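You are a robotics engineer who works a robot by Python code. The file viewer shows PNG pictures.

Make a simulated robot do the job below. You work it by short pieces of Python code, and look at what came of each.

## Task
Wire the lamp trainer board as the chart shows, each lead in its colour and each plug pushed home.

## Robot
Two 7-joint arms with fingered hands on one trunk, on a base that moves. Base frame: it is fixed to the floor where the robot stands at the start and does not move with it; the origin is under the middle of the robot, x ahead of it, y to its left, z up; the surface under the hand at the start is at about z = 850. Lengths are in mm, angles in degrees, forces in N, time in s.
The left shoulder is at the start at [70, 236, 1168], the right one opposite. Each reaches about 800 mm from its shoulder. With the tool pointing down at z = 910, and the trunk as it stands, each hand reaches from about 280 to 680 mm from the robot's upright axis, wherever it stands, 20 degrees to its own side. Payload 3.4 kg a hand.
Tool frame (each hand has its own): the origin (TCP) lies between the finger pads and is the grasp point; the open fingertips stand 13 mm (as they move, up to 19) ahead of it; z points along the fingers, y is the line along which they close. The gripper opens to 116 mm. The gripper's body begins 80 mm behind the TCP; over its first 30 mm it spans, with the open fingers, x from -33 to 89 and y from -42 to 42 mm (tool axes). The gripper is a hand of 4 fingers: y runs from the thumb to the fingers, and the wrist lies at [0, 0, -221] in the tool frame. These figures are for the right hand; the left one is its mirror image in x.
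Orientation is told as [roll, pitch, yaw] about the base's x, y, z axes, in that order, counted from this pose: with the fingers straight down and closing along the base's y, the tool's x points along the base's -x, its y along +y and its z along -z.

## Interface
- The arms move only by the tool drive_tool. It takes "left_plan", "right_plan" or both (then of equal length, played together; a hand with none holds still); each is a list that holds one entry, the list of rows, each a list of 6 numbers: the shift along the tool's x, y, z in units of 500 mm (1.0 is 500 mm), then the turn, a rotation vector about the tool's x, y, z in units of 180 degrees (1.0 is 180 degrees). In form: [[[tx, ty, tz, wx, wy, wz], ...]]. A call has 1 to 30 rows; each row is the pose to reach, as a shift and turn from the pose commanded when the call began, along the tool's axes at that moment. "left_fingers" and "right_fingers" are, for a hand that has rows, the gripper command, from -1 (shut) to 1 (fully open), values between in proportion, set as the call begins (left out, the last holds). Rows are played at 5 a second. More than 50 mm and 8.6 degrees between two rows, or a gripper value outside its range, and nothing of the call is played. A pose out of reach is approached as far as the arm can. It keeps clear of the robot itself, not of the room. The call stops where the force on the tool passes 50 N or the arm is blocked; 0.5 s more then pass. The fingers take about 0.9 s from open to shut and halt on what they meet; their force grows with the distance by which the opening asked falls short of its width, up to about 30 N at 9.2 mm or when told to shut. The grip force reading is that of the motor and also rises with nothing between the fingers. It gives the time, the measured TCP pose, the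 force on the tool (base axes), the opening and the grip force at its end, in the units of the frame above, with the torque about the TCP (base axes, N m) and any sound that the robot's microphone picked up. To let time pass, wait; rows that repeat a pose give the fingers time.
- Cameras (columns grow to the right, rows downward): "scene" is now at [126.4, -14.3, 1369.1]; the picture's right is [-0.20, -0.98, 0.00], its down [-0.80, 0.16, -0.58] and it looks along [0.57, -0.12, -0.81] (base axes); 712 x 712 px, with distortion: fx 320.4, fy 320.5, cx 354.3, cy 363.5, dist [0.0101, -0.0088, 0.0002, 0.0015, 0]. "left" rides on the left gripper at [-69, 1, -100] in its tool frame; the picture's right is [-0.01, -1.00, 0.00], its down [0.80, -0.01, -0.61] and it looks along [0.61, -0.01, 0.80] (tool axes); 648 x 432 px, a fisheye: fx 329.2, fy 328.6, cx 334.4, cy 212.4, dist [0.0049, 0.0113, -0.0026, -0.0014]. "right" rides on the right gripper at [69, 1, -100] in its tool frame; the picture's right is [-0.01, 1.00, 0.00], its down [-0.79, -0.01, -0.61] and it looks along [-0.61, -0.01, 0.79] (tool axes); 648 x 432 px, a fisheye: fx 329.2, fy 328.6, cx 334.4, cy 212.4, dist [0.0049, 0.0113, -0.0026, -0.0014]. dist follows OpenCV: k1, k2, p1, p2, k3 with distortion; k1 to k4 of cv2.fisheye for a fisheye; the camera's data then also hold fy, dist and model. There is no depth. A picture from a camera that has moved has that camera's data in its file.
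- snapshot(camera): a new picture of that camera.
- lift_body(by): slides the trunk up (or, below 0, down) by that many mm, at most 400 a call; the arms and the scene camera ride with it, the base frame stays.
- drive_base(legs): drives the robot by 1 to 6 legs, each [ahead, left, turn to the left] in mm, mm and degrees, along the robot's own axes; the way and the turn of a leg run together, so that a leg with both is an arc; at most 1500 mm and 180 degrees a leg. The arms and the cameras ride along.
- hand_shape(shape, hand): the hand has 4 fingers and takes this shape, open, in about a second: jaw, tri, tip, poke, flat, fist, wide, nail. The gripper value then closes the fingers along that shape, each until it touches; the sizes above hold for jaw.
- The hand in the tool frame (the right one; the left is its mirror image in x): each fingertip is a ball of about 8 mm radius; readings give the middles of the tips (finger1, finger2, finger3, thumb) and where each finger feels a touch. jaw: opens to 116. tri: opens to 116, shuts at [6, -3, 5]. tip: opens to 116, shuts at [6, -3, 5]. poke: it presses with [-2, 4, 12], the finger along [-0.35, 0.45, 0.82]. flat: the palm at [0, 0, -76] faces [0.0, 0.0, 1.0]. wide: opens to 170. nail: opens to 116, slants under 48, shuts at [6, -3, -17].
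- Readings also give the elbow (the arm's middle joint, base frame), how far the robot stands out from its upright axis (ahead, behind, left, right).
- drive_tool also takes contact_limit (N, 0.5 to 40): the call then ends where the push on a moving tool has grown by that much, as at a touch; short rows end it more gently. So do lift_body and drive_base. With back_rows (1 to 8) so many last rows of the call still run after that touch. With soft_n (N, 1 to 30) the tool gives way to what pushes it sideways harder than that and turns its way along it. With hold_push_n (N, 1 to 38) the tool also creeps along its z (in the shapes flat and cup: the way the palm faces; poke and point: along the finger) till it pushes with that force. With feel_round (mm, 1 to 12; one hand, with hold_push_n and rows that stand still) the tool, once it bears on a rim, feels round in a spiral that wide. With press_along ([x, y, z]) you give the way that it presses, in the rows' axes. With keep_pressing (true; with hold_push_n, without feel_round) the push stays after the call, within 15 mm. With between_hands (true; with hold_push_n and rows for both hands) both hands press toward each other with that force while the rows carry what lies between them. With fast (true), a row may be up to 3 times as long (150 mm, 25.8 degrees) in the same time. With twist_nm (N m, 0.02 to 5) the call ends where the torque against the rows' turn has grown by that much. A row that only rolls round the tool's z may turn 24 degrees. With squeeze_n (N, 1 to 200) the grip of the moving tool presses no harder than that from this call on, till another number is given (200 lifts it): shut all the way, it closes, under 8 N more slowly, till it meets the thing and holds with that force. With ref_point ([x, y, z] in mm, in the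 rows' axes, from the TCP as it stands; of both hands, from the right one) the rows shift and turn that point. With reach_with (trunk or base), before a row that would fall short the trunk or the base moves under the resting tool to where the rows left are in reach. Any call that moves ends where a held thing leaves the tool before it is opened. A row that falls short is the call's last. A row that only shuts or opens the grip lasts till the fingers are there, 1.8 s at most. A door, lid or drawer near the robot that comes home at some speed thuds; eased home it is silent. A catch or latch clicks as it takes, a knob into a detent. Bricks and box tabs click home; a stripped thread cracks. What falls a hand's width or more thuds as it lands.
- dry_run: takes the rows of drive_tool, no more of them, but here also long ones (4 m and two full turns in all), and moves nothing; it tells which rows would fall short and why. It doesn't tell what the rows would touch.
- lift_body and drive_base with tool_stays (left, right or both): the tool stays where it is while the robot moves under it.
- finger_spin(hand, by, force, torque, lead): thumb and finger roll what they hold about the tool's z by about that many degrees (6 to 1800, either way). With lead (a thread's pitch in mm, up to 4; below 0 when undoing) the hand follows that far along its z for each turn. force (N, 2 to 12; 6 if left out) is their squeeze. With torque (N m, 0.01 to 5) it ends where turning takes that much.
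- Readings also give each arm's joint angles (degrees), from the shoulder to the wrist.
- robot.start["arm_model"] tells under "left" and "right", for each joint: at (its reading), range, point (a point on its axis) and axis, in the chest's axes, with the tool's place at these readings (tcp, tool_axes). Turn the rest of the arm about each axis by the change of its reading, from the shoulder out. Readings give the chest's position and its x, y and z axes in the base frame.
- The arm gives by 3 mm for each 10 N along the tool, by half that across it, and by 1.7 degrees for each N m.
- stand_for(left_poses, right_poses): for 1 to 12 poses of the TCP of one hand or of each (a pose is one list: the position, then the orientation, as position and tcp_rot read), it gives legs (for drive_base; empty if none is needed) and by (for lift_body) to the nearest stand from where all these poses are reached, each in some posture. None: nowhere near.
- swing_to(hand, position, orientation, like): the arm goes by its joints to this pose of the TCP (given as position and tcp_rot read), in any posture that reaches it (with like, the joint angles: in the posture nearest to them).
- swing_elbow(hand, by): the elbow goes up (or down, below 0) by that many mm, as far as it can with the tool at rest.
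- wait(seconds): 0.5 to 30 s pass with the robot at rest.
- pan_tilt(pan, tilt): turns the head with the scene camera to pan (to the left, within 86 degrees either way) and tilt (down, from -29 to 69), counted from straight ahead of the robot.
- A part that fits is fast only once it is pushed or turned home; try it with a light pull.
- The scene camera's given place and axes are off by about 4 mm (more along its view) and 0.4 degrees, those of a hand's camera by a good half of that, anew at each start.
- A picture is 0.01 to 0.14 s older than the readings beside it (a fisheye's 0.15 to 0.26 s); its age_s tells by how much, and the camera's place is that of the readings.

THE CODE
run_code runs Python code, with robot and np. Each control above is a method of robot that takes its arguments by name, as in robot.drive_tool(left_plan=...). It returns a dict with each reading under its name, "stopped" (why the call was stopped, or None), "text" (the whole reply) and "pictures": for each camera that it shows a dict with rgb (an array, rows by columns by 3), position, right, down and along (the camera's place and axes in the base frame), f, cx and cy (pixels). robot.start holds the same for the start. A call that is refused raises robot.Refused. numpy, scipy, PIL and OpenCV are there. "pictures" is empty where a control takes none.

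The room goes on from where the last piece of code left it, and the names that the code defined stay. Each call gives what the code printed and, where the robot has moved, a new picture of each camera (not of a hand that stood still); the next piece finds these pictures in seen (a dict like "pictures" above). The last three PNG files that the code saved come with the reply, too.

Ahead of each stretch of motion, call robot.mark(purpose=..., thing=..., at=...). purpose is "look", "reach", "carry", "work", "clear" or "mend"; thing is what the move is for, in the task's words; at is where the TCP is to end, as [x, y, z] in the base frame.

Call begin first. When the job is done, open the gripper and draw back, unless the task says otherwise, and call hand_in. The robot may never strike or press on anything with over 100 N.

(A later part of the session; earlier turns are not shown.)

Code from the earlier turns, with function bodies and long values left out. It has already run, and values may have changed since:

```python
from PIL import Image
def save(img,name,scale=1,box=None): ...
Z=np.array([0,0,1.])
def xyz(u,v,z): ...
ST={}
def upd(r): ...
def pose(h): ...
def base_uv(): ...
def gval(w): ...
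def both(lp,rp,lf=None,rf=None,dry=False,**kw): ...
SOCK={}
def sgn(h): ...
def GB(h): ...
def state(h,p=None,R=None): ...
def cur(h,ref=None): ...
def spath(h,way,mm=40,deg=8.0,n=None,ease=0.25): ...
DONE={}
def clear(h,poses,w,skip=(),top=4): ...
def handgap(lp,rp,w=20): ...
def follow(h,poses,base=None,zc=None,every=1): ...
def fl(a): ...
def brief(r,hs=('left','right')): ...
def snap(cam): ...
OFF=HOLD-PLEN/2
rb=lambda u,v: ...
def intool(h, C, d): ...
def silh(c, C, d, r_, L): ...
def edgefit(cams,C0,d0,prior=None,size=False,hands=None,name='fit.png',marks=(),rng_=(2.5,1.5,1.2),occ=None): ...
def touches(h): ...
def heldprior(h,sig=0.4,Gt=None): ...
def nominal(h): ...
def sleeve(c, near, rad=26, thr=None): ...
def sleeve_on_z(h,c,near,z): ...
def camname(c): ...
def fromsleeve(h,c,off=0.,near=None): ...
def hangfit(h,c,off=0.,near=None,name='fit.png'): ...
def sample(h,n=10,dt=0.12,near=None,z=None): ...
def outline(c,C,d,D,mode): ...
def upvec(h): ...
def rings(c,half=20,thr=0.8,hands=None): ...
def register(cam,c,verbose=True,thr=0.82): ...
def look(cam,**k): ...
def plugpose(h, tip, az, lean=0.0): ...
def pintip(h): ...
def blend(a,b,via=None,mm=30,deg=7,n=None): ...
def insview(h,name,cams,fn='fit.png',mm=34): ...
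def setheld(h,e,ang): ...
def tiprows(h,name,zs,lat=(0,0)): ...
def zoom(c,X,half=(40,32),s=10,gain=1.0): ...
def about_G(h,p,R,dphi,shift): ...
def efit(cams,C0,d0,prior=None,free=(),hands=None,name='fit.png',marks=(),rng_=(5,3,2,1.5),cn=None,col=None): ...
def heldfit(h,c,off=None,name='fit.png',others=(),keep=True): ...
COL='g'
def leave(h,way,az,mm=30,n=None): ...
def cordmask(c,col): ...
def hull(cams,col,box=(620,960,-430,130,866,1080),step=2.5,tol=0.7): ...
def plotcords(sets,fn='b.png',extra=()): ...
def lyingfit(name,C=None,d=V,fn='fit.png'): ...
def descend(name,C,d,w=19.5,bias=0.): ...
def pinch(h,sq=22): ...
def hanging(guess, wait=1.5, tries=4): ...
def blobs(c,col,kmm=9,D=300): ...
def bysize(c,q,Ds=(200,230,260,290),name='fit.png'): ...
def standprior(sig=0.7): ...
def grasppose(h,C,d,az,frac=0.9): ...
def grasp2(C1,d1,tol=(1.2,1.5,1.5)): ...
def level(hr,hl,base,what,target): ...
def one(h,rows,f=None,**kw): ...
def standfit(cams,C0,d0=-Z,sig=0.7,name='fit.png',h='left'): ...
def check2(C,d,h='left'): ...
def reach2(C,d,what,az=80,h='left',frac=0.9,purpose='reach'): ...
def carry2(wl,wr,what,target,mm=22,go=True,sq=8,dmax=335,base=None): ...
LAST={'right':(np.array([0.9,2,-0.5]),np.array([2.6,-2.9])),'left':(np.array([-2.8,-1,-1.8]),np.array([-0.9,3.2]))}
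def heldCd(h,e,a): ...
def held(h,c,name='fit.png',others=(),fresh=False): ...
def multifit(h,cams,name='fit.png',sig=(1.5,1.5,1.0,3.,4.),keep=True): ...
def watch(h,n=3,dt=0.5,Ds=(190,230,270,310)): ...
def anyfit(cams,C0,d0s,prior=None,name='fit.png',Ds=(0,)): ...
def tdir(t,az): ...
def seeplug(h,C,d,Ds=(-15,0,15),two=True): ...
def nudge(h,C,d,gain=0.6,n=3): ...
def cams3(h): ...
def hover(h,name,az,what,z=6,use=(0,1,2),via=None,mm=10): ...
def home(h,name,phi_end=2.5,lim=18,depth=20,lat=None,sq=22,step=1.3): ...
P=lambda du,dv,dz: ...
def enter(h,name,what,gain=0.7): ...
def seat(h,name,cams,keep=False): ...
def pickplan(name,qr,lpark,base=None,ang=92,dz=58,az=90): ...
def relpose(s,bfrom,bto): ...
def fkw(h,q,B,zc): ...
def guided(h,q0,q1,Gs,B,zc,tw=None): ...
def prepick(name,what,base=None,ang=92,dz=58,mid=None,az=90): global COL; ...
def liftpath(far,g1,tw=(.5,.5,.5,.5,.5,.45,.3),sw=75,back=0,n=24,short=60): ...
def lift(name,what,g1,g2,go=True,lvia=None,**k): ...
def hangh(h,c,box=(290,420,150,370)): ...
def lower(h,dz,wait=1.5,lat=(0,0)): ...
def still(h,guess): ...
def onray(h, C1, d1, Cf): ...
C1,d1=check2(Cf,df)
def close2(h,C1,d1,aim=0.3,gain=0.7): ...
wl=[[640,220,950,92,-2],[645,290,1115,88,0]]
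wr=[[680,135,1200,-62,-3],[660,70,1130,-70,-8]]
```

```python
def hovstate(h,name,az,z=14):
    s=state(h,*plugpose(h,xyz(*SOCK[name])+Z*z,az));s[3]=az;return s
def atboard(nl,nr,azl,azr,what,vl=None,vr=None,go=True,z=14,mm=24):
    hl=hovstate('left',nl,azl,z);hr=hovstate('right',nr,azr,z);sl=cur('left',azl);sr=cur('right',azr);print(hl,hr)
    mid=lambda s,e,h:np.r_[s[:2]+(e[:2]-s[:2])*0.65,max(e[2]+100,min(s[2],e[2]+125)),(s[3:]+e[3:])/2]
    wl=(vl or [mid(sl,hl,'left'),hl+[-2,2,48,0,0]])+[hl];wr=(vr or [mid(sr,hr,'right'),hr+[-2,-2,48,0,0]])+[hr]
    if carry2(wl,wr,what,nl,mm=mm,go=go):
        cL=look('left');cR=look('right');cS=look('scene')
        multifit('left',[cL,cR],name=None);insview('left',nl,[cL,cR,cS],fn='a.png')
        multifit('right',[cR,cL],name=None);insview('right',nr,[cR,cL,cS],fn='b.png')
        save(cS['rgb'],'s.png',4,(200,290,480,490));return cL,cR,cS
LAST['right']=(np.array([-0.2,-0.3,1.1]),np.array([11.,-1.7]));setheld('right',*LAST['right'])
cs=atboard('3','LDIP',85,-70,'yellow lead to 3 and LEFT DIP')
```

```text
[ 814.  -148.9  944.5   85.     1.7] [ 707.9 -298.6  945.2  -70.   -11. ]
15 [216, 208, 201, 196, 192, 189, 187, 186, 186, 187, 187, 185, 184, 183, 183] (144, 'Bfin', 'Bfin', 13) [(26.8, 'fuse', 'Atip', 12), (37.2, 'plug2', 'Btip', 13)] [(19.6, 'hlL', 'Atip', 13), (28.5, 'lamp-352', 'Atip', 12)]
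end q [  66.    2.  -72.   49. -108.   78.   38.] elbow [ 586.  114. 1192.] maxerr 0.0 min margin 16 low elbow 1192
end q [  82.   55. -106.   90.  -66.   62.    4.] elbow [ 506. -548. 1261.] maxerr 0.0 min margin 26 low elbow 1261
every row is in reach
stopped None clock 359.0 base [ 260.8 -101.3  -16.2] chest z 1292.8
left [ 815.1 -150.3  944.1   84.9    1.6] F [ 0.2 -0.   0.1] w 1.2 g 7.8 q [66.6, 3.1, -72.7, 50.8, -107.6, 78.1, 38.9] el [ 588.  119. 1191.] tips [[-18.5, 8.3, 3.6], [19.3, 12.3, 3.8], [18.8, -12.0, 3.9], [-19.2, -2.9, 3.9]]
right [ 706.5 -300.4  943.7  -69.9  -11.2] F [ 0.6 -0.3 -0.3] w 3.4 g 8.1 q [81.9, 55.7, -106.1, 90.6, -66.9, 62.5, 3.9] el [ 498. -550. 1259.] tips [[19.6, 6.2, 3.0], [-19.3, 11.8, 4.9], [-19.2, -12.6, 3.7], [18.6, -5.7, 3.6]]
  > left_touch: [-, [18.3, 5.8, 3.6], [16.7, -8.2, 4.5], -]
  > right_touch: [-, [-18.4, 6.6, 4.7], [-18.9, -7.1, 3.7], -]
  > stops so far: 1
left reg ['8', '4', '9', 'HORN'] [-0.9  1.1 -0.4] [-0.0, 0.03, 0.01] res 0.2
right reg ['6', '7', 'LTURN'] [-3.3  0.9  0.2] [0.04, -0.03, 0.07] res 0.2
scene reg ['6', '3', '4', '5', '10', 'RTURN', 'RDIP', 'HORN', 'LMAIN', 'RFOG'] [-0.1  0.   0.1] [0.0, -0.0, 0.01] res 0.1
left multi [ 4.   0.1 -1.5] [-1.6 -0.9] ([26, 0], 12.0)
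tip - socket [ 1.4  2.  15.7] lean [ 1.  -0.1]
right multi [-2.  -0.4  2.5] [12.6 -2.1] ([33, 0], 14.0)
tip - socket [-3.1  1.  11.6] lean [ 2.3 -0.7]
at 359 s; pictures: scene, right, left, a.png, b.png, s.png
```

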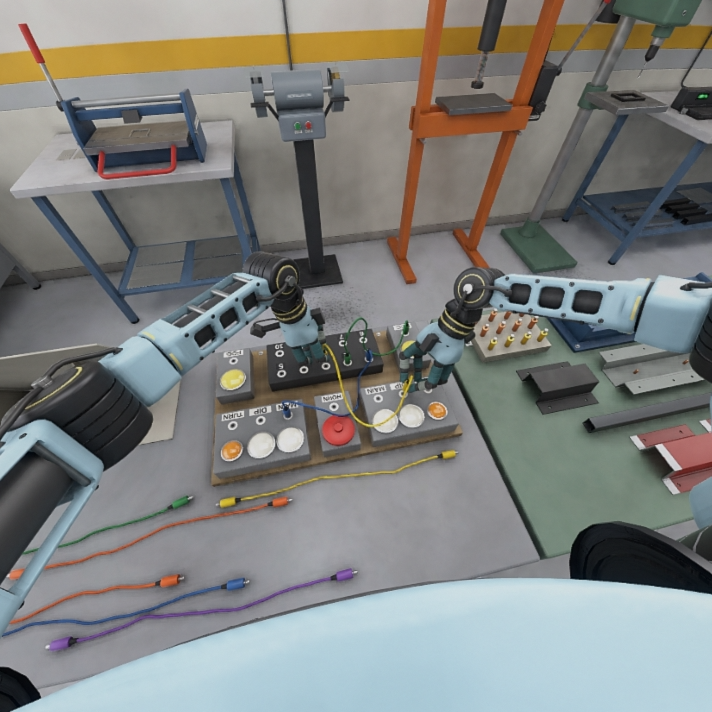

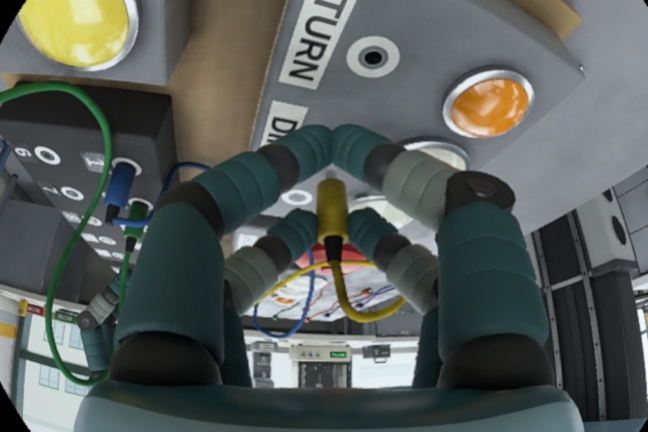

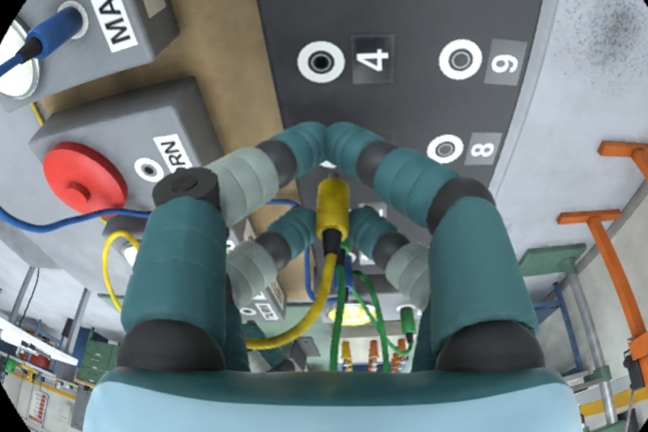

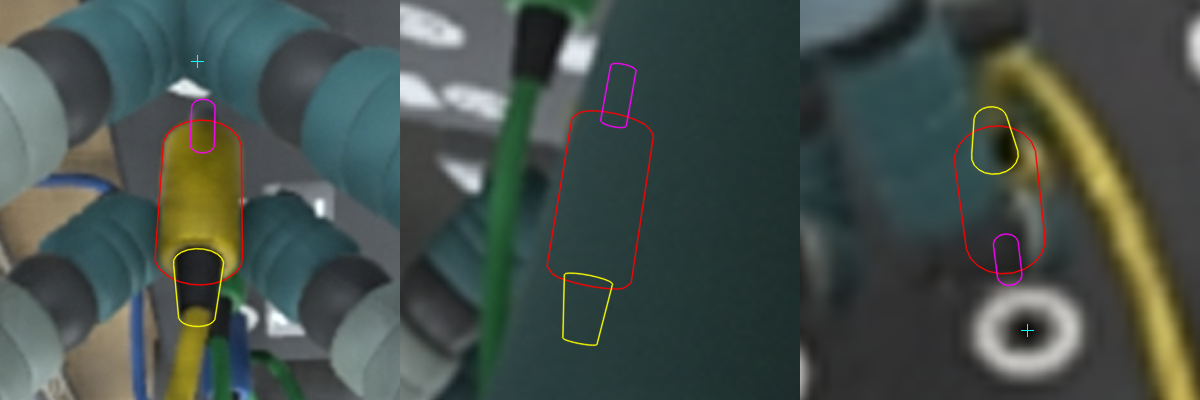

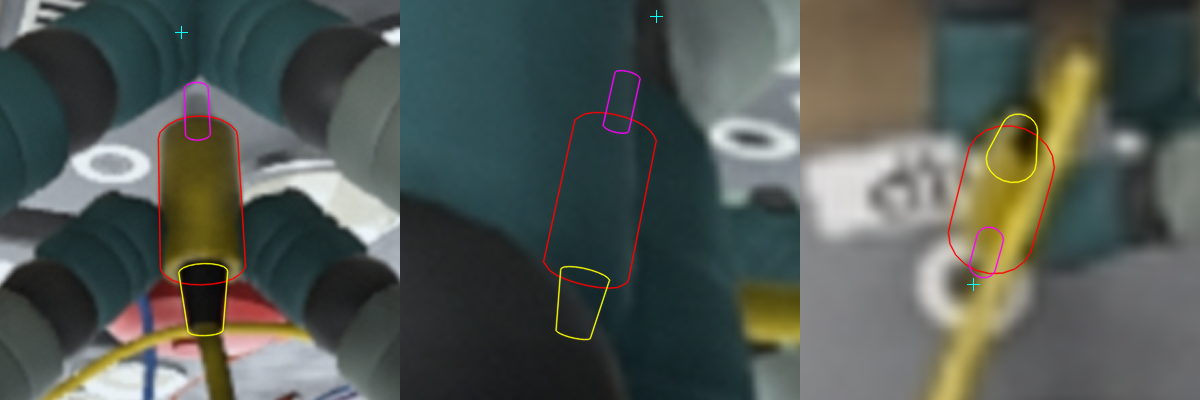

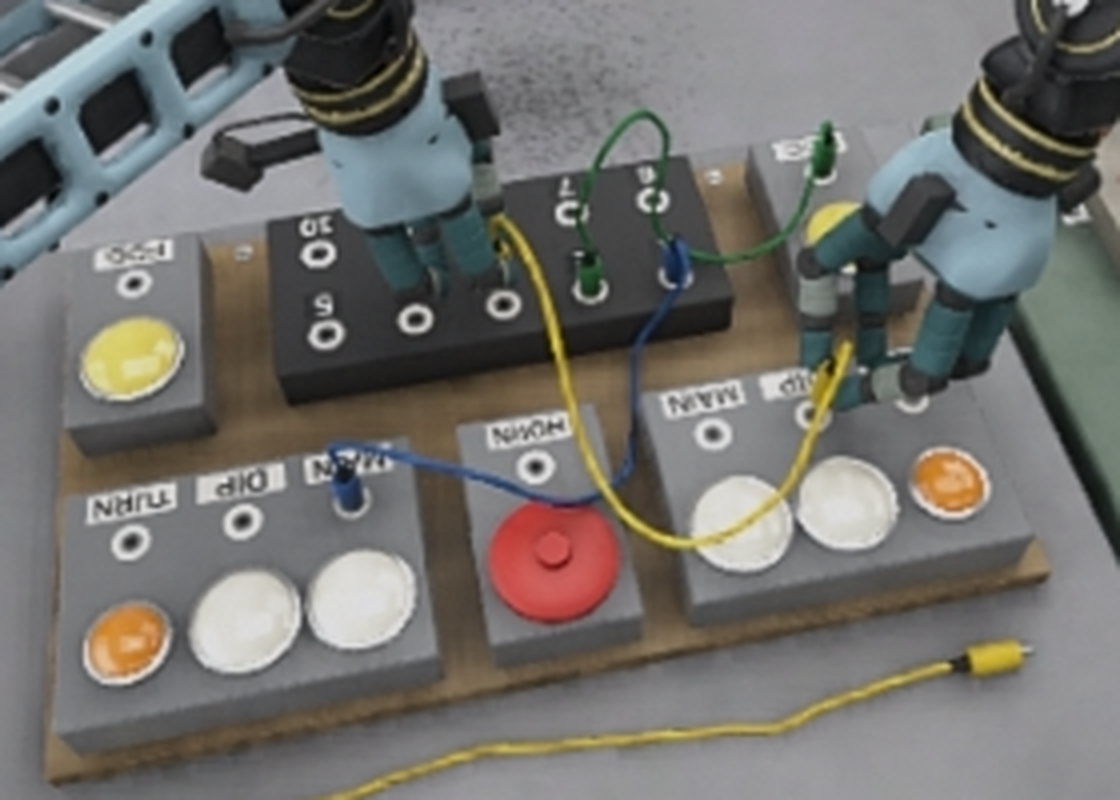

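```python
def toff(h):
    t=touches(h)
    if t and t[1] is not None and t[2] is not None: return float(np.mean([t[1][0],t[2][0]])*sgn(h)+19)
def fixfit(h,c,off,name='fit.png',others=()):
    e0,a0=LAST[h];e0=e0+(off-e0[0])*np.array([1,0,-0.72])
    def pr(C,d):
        e,a=intool(h,C,d);return np.r_[(e[0]-off)/0.08,(e[1]-e0[1])/2,(e[2]-e0[2])/1.5,(a[0]-a0[0])/3.5,(a[1]-a0[1])/5]
    C,d=efit([c]+list(others),*heldCd(h,e0,a0),prior=pr,name=name,rng_=(3,2,1.5,1.5));e,a=intool(h,C,d);print(h,'fixed-depth fit',e,a,efit.info);LAST[h]=(e,a);setheld(h,e,a)
def hover(h,name,az,what,off,z=5,via=None,mm=10,other=False):
    tg=plugpose(h,xyz(*SOCK[name])+Z*z,az);rows=blend(pose(h),tg,via,mm=mm,deg=6)+[tg,tg];print(state(h,*tg),clear(h,rows,14,top=3))
    robot.mark(purpose='carry',thing=what,at=fl(tg[0]))
    r=one(h,rows);print(r['stopped'],'touch off',toff(h));cs=[look(h),look('left' if h=='right' else 'right',verbose=False),look('scene',verbose=False)]
    if off is None: multifit(h,cs[:2],name=None)
    else: fixfit(h,cs[0],off,None)
    return insview(h,name,cs)
cL,cR,cS=cs
fixfit('left',cL,2.5,None);fixfit('right',cR,-0.3,None)
e=hover('left','3',85,'yellow plug to socket 3',2.5)
```

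```text
left fixed-depth fit [ 2.5  0.1 -0.3] [-0.5 -1. ] ([27], 12.6)
right fixed-depth fit [-0.3 -0.3  1.1] [10.8 -1.9] ([33], 14.3)
[ 813.9 -150.2  934.6   85.     0.5] [(15.9, 'fuse', 'Atip', 3), (33.8, 'plug2', 'Btip', 3), (50.9, 'plate', 'Atip', 3)]
None touch off 1.3500000000000014
left reg ['4', '9', 'HORN'] [-0.9 -1.3  0.9] [0.0, 0.02, 0.02] res 0.3
left fixed-depth fit [ 2.5  0.2 -0.4] [-0.9 -0.9] ([28], 7.8)
tip - socket [-0.1 -1.7  6. ] lean [ 0.1 -0.3]
at 360 s; pictures: scene, left, fit.png
```

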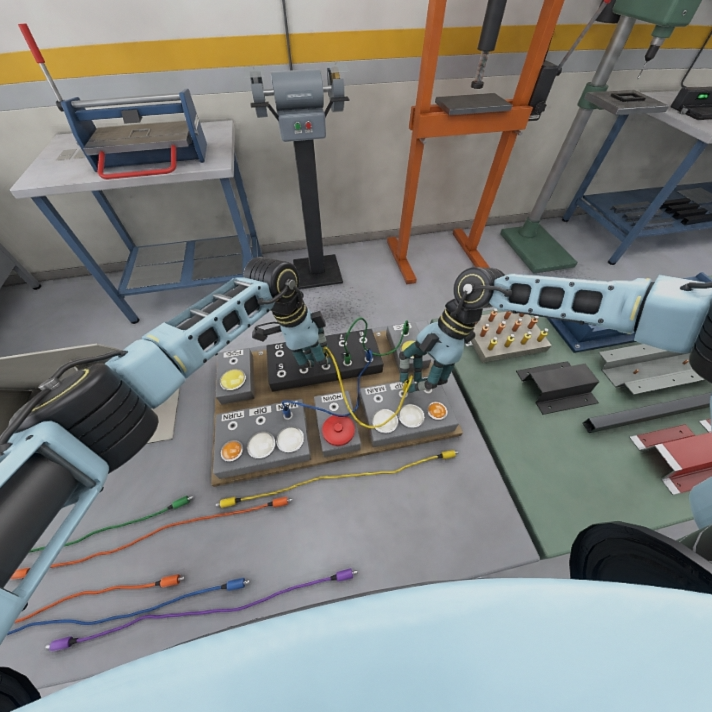

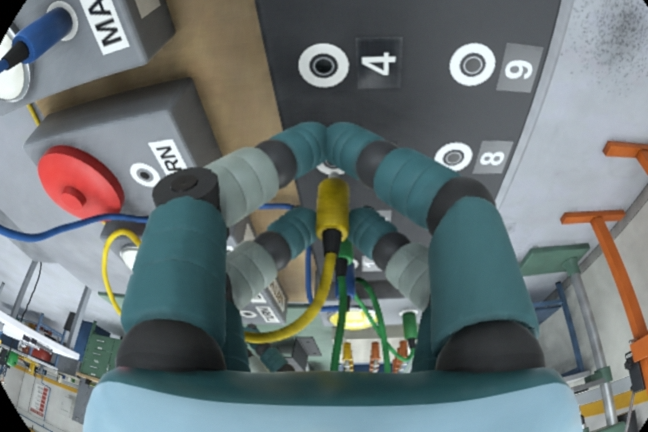

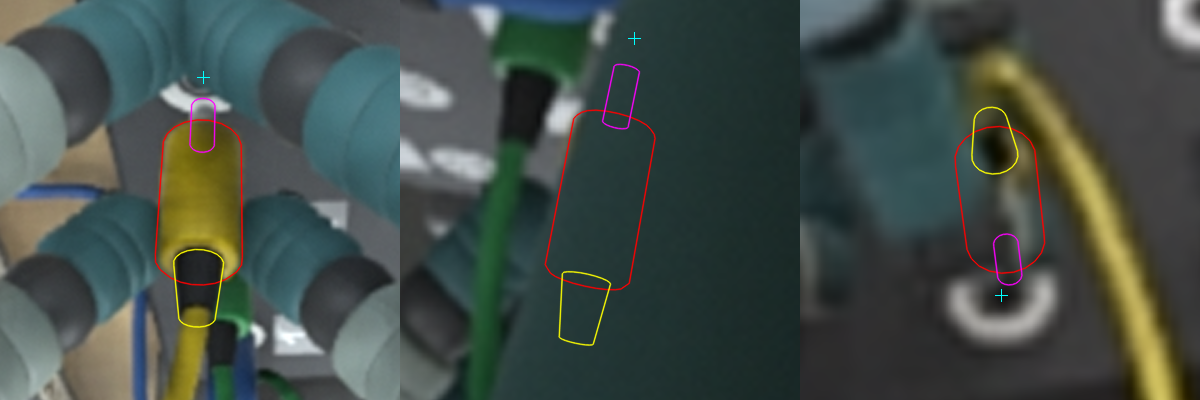

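```python
c=enter('left','3','yellow plug into socket 3')
lat,e=seat('left','3',[c])
```

```text
stopped None clock 361.9 base [ 260.8 -101.3  -16.2] chest z 1293.2
left [ 815.1 -151.4  925.9   85.     0.5] F [-0.2 -0.1  3.5] w 1.1 g 8.2 q [65.1, 1.8, -72.6, 47.0, -106.9, 75.9, 36.2] el [ 584.  113. 1185.] tips [[-18.5, 8.3, 3.6], [19.3, 12.3, 3.8], [18.8, -12.0, 3.9], [-19.2, -2.9, 3.9]]
  > left_touch: [-, [18.7, 5.0, 2.9], [17.0, -6.9, 3.1], -]
  > right_touch: [-, [-18.7, 6.9, 4.9], [-18.5, -7.1, 4.0], -]
  > stops so far: 1
left reg ['4', '9'] [ 0.5 -0.6  1. ] [0.01, -0.01, 0.01] res 0.2
tip - socket [-0.7 -0.6 -3. ]
left multi [ 3.2 -0.1 -1.3] [ 1.6 -1.2] ([28], 14.0)
hold point to axis [ 0.5 -0.2  0. ] tip [-0.1  1.3 -2. ]
at 362 s; pictures: scene, left, a.png, fit.png
```

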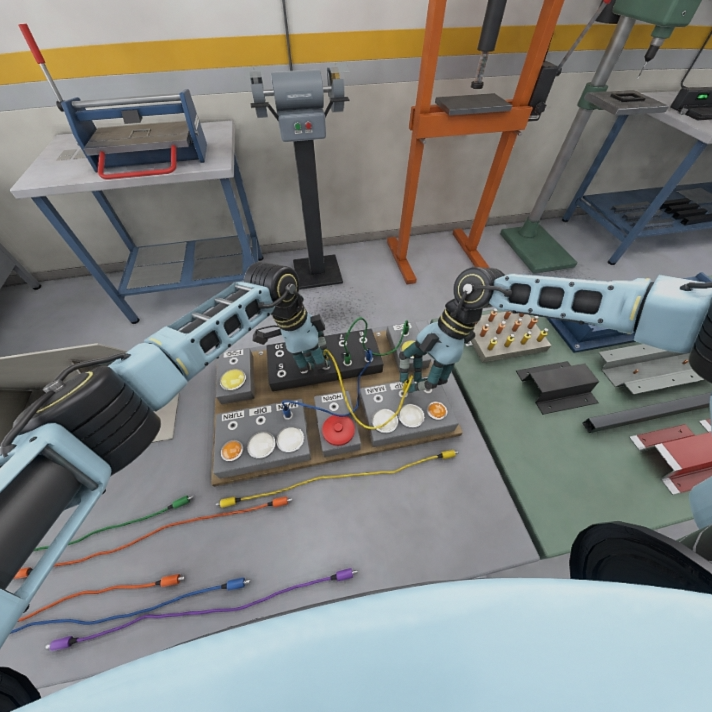

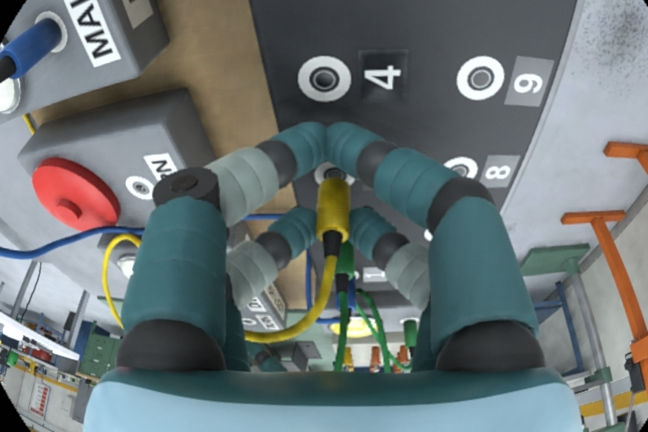

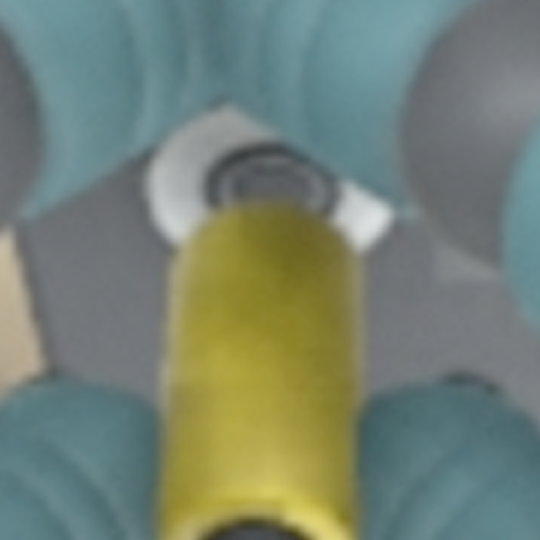

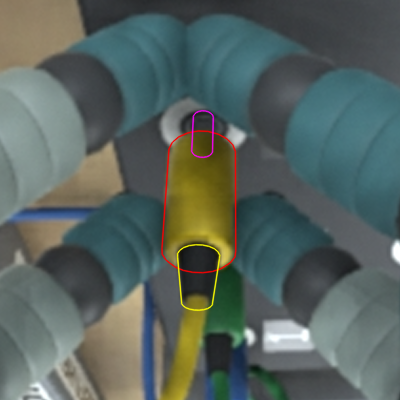

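```python
ok=home('left','3',phi_end=3.5,lat=xyz(0.4,0.5,0));print(ok)
```

```text
stopped stopped in row 15 (left hand): the force on the tool changed by as much as was asked; the commanded pose now lies on the row's line, as far along as the tool got clock 365.5 base [ 260.8 -101.3  -16.2] chest z 1292.8
left [ 814.5 -151.4  918.    84.7    3. ] F [-1.  -0.8  4.6] w 1.8 g 22.0 q [65.9, -1.4, -74.0, 42.1, -107.7, 76.3, 35.2] el [ 585.   99. 1190.] tips [[-19.0, 7.2, 3.9], [19.2, 11.6, 2.3], [18.9, -11.1, 2.5], [-18.7, -2.7, 3.1]]
  > left_touch: [-, [18.0, 6.5, 3.3], [16.7, -7.1, 3.4], -]
  > right_touch: [-, [-18.7, 7.6, 4.7], [-18.5, -7.1, 3.8], -]
  > heard: snap
  > stops so far: 1
  > stopped in row 15 (left hand): the force on the tool changed by as much as was asked; the commanded pose now lies on the row's line, as far along as the tool got
left reg ['4', '9', 'HORN'] [-0.3 -0.1  0.2] [0.0, 0.08, 0.06] res 0.3
G over face 17.61090258262118
True
at 366 s; pictures: scene, left, a.png
```

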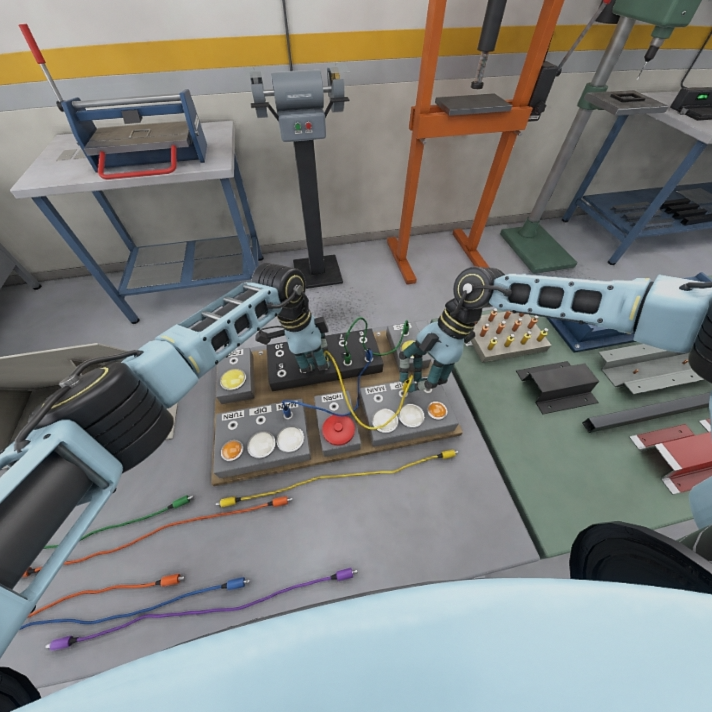

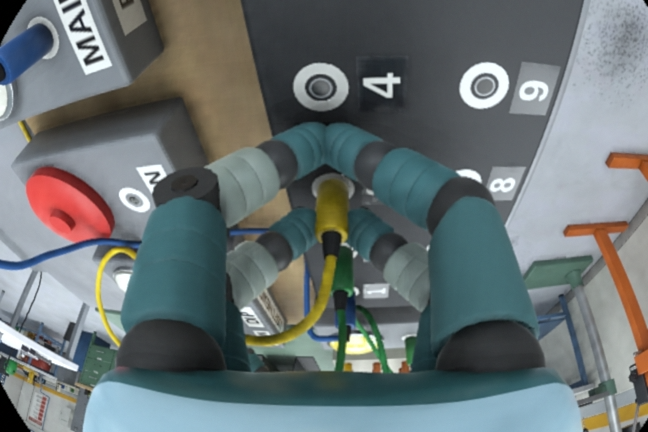

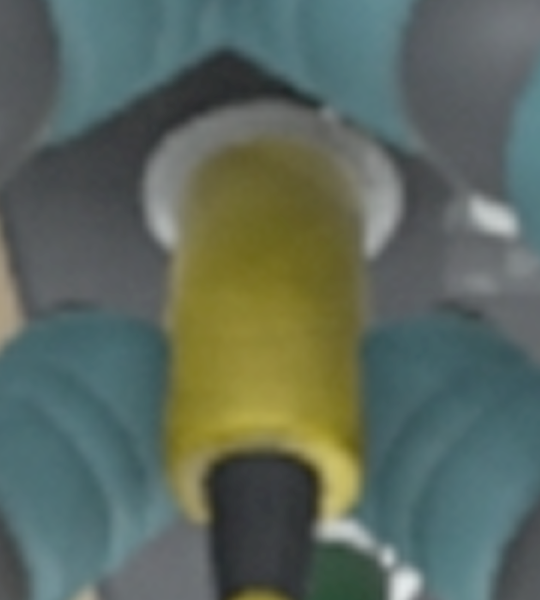

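```python
def leave_hover(h,done,way,azh,name,az,what,off,z=5,mm=25):
    o='left' if h=='right' else 'right';DONE[done]=COL
    a=leave(h,way,azh,mm=mm);look(o,verbose=False);tg=plugpose(o,xyz(*SOCK[name])+Z*z,az);b=blend(pose(o),tg,n=4);b=b+[tg]*(len(a)-4)
    lp,rp=(a,b) if h=='left' else (b,a);print(len(a),follow(h,a),clear(h,a[2:],25,top=3),clear(o,b,14,top=2),handgap(lp,rp))
    robot.mark(purpose='clear',thing=what,at=fl(a[-1][0]))
    r=both(lp,rp,**{('lf' if h=='left' else 'rf'):gval(25)});brief(r,[h]);print('touch off',toff(o))
    cs=[look(o),look(h),look('scene',verbose=False)];fixfit(o,cs[0],off,None);insview(o,name,cs);return cs
cs=leave_hover('left','3',[[765,-30,1015,80,0]],85,'LDIP',-70,'yellow plug in socket 3',0.3)
multifit('right',cs[:2],name='a.png',keep=False)
```

```text
10 end q [  65.   32.  -67.   87. -100.   88.   40.] elbow [ 560.  257. 1200.] maxerr 0.0 min margin 22 low elbow 1188 [(10.3, 'plug3', 'Btip', 0), (23.9, 'fuse', 'Atip', 0), (48.1, 'plug2', 'Btip', 0)] [(10.3, 'hlL', 'Atip', 9), (23.9, 'lamp-352', 'Afin', 9)] (143, 'Bfin', 'Bfin', 0)
stopped None clock 368.2 base [ 260.8 -101.3  -16.2] chest z 1293.3
left [ 765.1  -29.7 1015.1   79.8    0.4] F [ 1.8 -0.1  0. ] w 24.7 g 0.0 q [65.5, 33.3, -67.6, 88.0, -99.7, 87.5, 40.2] el [ 561.  260. 1201.] tips [[-18.4, 20.1, 4.8], [18.3, 21.0, 4.9], [19.0, -19.0, 4.9], [-19.2, -19.5, 4.6]]
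  > right_touch: [-, [-20.1, 6.9, 4.9], [-19.1, -6.9, 4.1], -]
  > stops so far: 1
touch off -0.6000000000000014
right reg ['6', '7', 'LTURN'] [-2.7  0.5 -1.2] [0.01, 0.05, 0.03] res 0.1
left reg ['6', '9', '5', '10', 'RDIP', 'LMAIN', 'LDIP'] [-0.7 -1.3  0.9] [-0.08, -0.01, 0.08] res 0.3
right fixed-depth fit [ 0.3 -0.4  0.7] [10.3 -2.4] ([33], 22.6)
tip - socket [-0.3 -0.6  7.2] lean [0.3 0.6]
right multi [ 0.9 -0.3  0.1] [ 8.7 -1.9] ([33, 32], 55.9)
at 368 s; pictures: scene, right, left, fit.png, a.png
```

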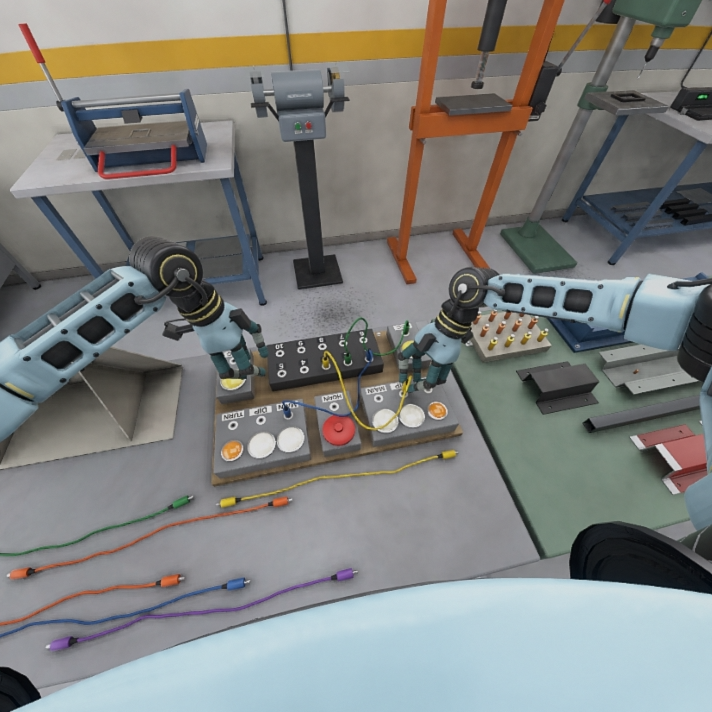

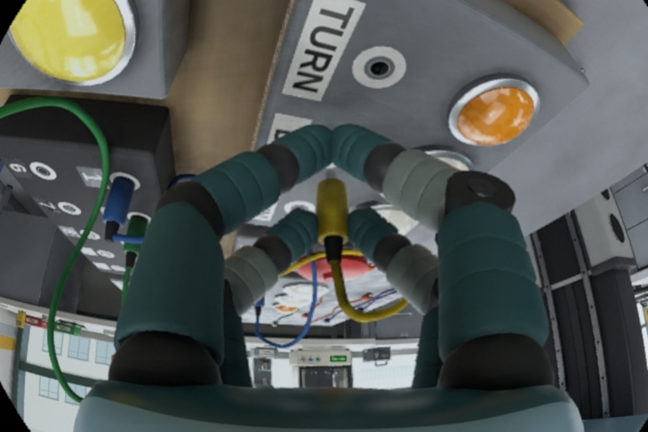

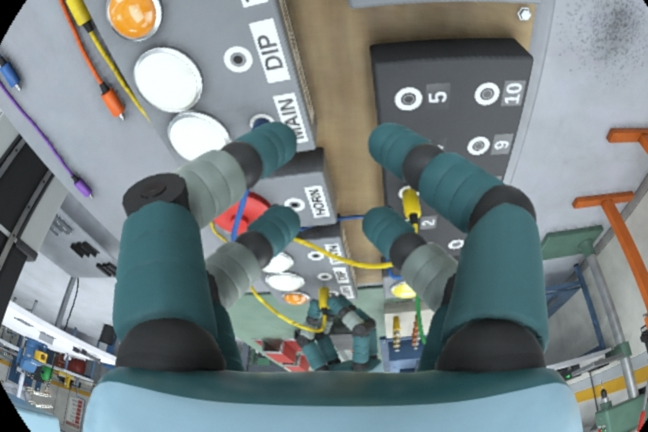

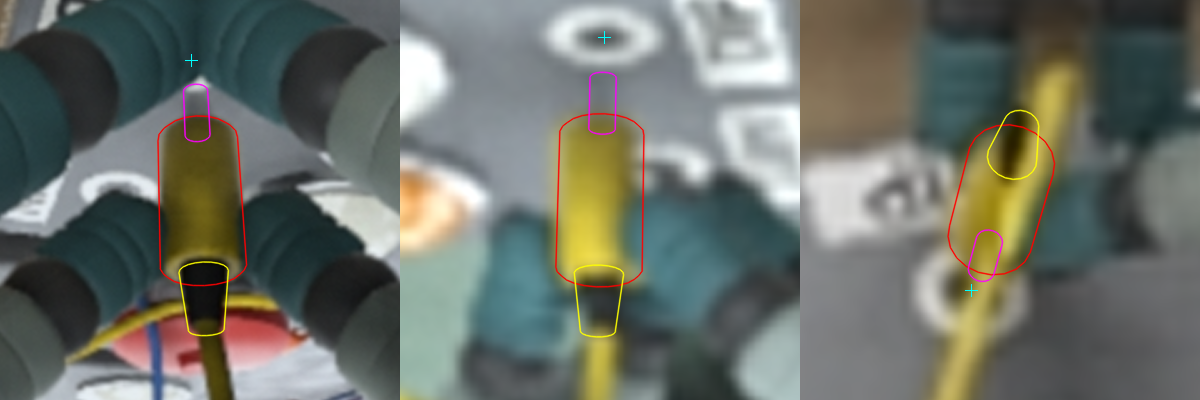

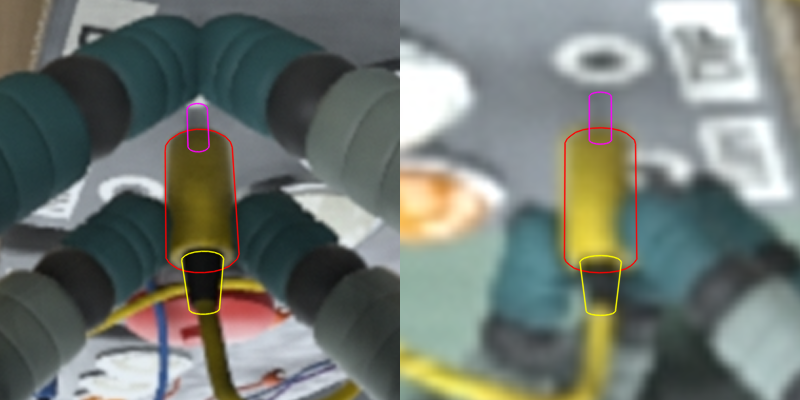

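```python
c=enter('right','LDIP','yellow plug into LEFT DIP')
lat,e=seat('right','LDIP',[c,look('left',verbose=False)])
```

```text
stopped stopped in row 10 (right hand): the force on the tool changed by as much as was asked; the commanded pose now lies on the row's line, as far along as the tool got clock 370.9 base [ 260.8 -101.3  -16.2] chest z 1293.3
right [ 710.5 -298.7  928.   -69.9  -10.6] F [-0.1  0.1  1.2] w 4.0 g 8.2 q [80.2, 52.6, -106.3, 86.4, -66.6, 62.9, 3.1] el [ 511. -542. 1254.] tips [[19.6, 6.2, 3.0], [-19.3, 11.8, 4.9], [-19.2, -12.6, 3.7], [18.6, -5.7, 3.6]]
  > right_touch: [-, [-19.3, 7.8, 5.2], [-19.4, -6.5, 4.2], -]
  > stops so far: 1
  > stopped in row 10 (right hand): the force on the tool changed by as much as was asked; the commanded pose now lies on the row's line, as far along as the tool got
right reg ['6', '7', 'LTURN'] [-2.  -0.1  0. ] [0.02, -0.02, 0.04] res 0.2
tip - socket [ 0.7  0.1 -3.6]
right multi [ 1.1 -0.3 -0.1] [ 9.7 -1.2] ([29, 34], 45.6)
hold point to axis [-0.7  1.1  0. ] tip [ 0.3 -0.7 -3. ]
at 371 s; pictures: scene, right, a.png, fit.png
```

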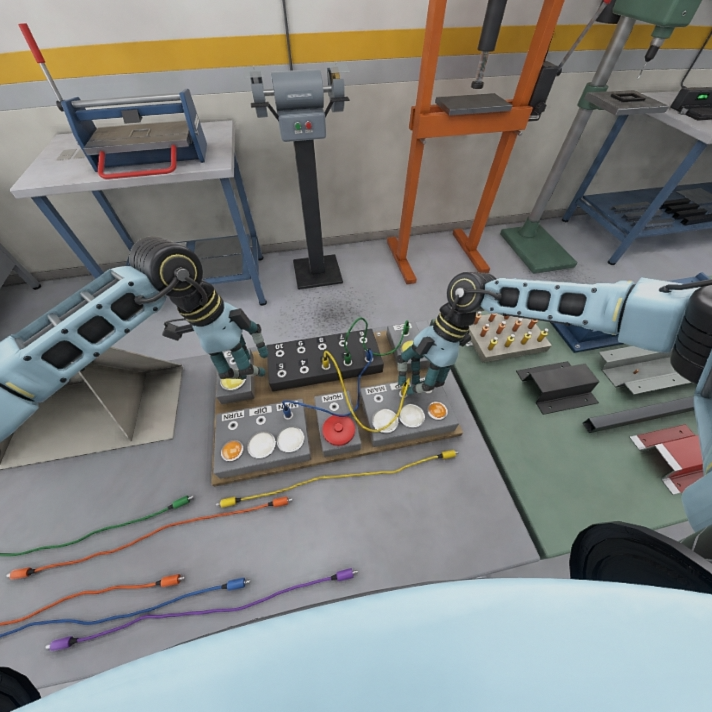

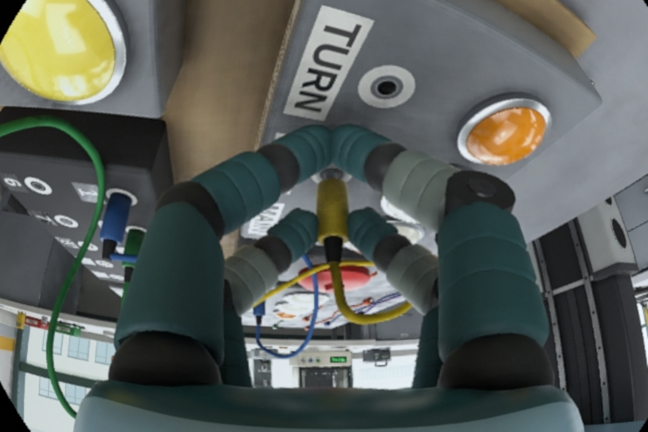

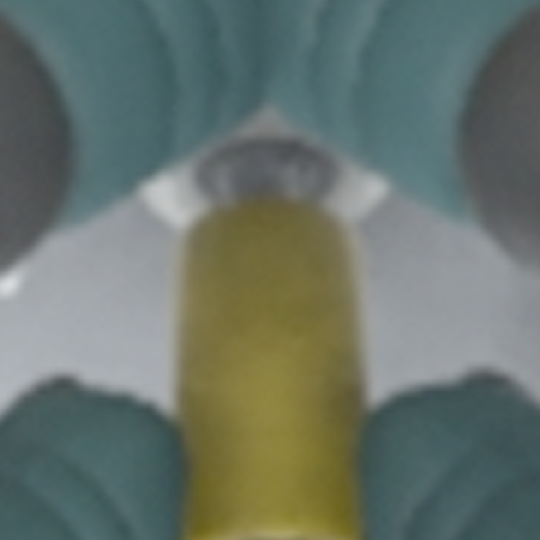

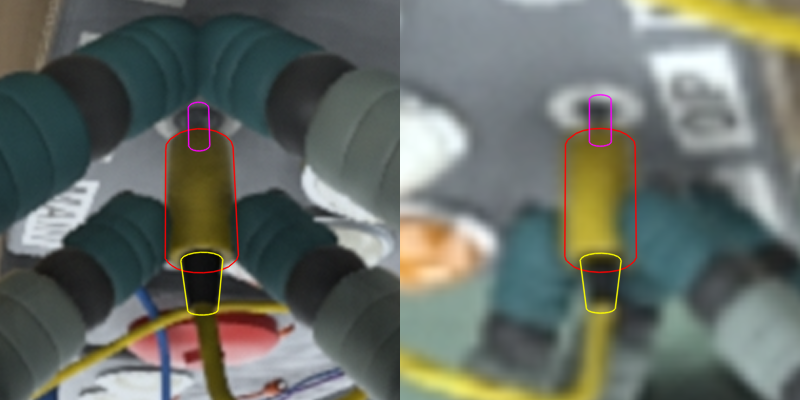

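```python
ok=home('right','LDIP',phi_end=2,lat=lat*0.6,depth=21);print(ok)
cL=look('left',verbose=False);Image.fromarray(zoom(cL,xyz(*SOCK['LDIP'])+Z*10,(30,30),9,1.2)).save('b.png')
```

```text
stopped stopped in row 15 (right hand): the force on the tool changed by as much as was asked; the commanded pose now lies on the row's line, as far along as the tool got clock 374.3 base [ 260.8 -101.3  -16.2] chest z 1293.1
right [ 710.5 -296.1  920.4  -69.8    1.6] F [-0.9  1.   3.9] w 3.8 g 22.3 q [84.9, 50.0, -110.8, 93.0, -80.4, 62.4, 17.8] el [ 522. -534. 1265.] tips [[18.7, 5.0, 2.3], [-19.6, 12.0, 4.0], [-18.9, -10.8, 3.9], [18.9, -4.4, 3.5]]
  > right_touch: [-, [-18.6, 7.2, 5.0], [-19.0, -5.7, 3.9], -]
  > heard: snap
  > stops so far: 1
  > stopped in row 15 (right hand): the force on the tool changed by as much as was asked; the commanded pose now lies on the row's line, as far along as the tool got
right reg ['6', '7', 'HORN', 'LTURN'] [-3.3 -1.  -0.3] [0.09, 0.08, 0.02] res 0.4
G over face 19.05936900642496
True
at 374 s; pictures: scene, right, a.png, b.png
```

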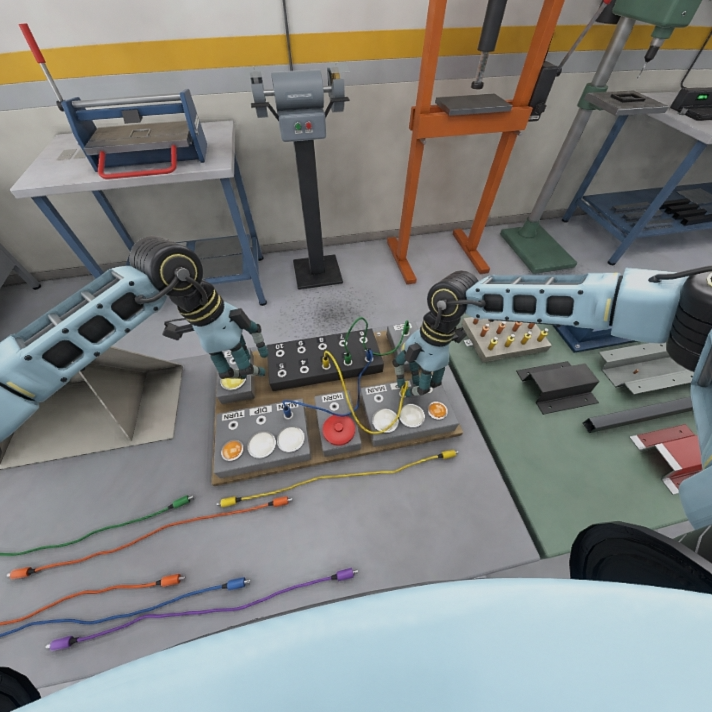

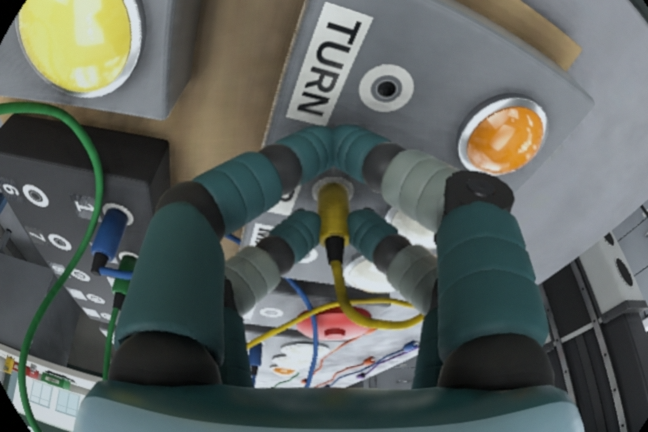

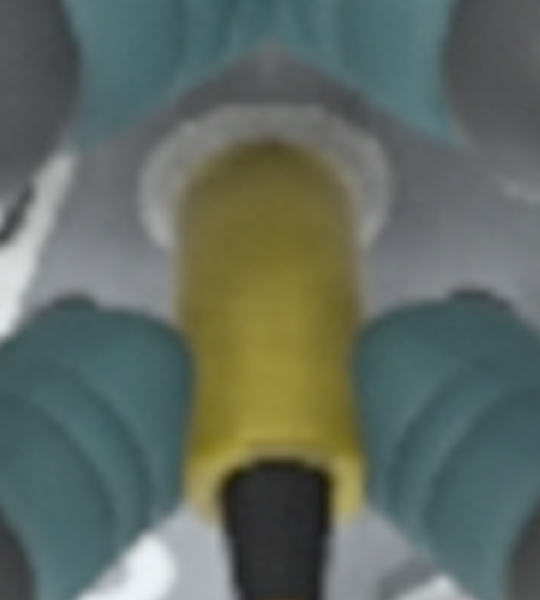

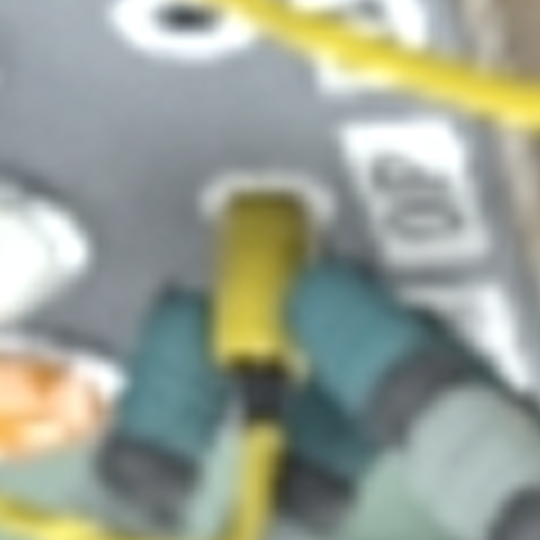

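```python
def park(h,done,via,azh,what,RP=(600,-230,1060,-45,15),LP=(575,240,1020,72,10),ovia=None):
    DONE[done]=COL;b=base_uv();db=np.array([b[0]-266,b[1]+119,0,0,0]);RP=np.array(RP)+db;LP=np.array(LP)+db;snap('left');snap('right');o='left' if h=='right' else 'right'
    a=leave(h,via+[RP if h=='right' else LP],azh,mm=36);so=cur(o,80 if o=='left' else -70);tg=LP if o=='left' else RP
    c=spath(o,[so]+(ovia or [])+[tg],mm=36);n=max(len(a),len(c));a+=[a[-1]]*(n-len(a));c=spath(o,[so]+(ovia or [])+[tg],n=n)
    lp,rp=(a,c) if h=='left' else (c,a);cl=clear(h,a[2:],25,top=3);co=clear(o,c,25,top=2);hg=handgap(lp,rp);t=both(lp,rp,dry=True).split('\n')[0];print(n,cl,co,hg,t)
    if cl[0][0]<2 or co[0][0]<15 or hg[0]<30 or not(t.startswith('every') or 'other arm' in t): print('NOT MOVED');return
    robot.mark(purpose='clear',thing=what,at=fl(a[-1][0]))
    r=both(lp,rp,**{('lf' if h=='left' else 'rf'):gval(25)});brief(r)
    cS=look('scene');save(cS['rgb'],'s.png',4,(200,290,480,490));return cS,look('left'),look('right')
cLprev=cL
cs=park('right','LDIP',[[690,-340,1010,-65,4]],-70,'yellow plug in LEFT DIP',RP=(590,-300,1060,-45,15),ovia=[[660,110,1030,76,5]])
```

```text
11 [(13.6, 'plugLDIP', 'Btip', 0), (32.3, 'hlL', 'Atip', 0), (39.4, 'lamp-352', 'Atip', 0)] [(25.7, 'chart', 'cam', 2), (82.4, 'plugRMAIN', 'Btip', 0)] (269, 'Btip', 'Bfin', 0) every row is in reach
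stopped None clock 377.7 base [ 260.8 -101.3  -16.2] chest z 1291.0
left [ 571.   254.8 1016.6   72.1    9.8] F [-0.   0.4 -0.4] w 24.7 g 0.2 q [50.1, 103.8, -64.6, 129.5, -86.6, 73.3, 9.0] el [ 311.  403. 1328.] tips [[-18.4, 20.1, 4.8], [18.3, 21.0, 4.9], [19.0, -19.0, 4.9], [-19.2, -19.5, 4.6]]
right [ 581.5 -287.2 1058.5  -45.    15.3] F [-0.1 -0.   0.2] w 24.8 g 0.0 q [104.3, 64.1, -106.4, 136.5, -88.4, 83.6, 26.0] el [ 472. -575. 1319.] tips [[19.7, 20.9, 5.4], [-19.4, 20.8, 3.6], [-18.2, -20.8, 4.7], [19.5, -20.0, 5.7]]
  > stops so far: 1
scene reg ['8', '4', '9', '5', '10', 'RTURN', 'RDIP', 'HORN', 'LMAIN', 'RFOG'] [-0.2  0.1  0.1] [0.0, -0.0, 0.01] res 0.0
left reg ['7', '8', '4', '9', '5', '10', 'RFOG'] [-2.   0.2 -0.4] [0.01, 0.07, -0.06] res 0.2
right reg ['4', '9', '5', 'RTURN', 'HORN', 'LMAIN'] [-2.5  0.9 -0.1] [0.02, 0.06, 0.12] res 0.5
at 378 s; pictures: scene, right, left, s.png
```

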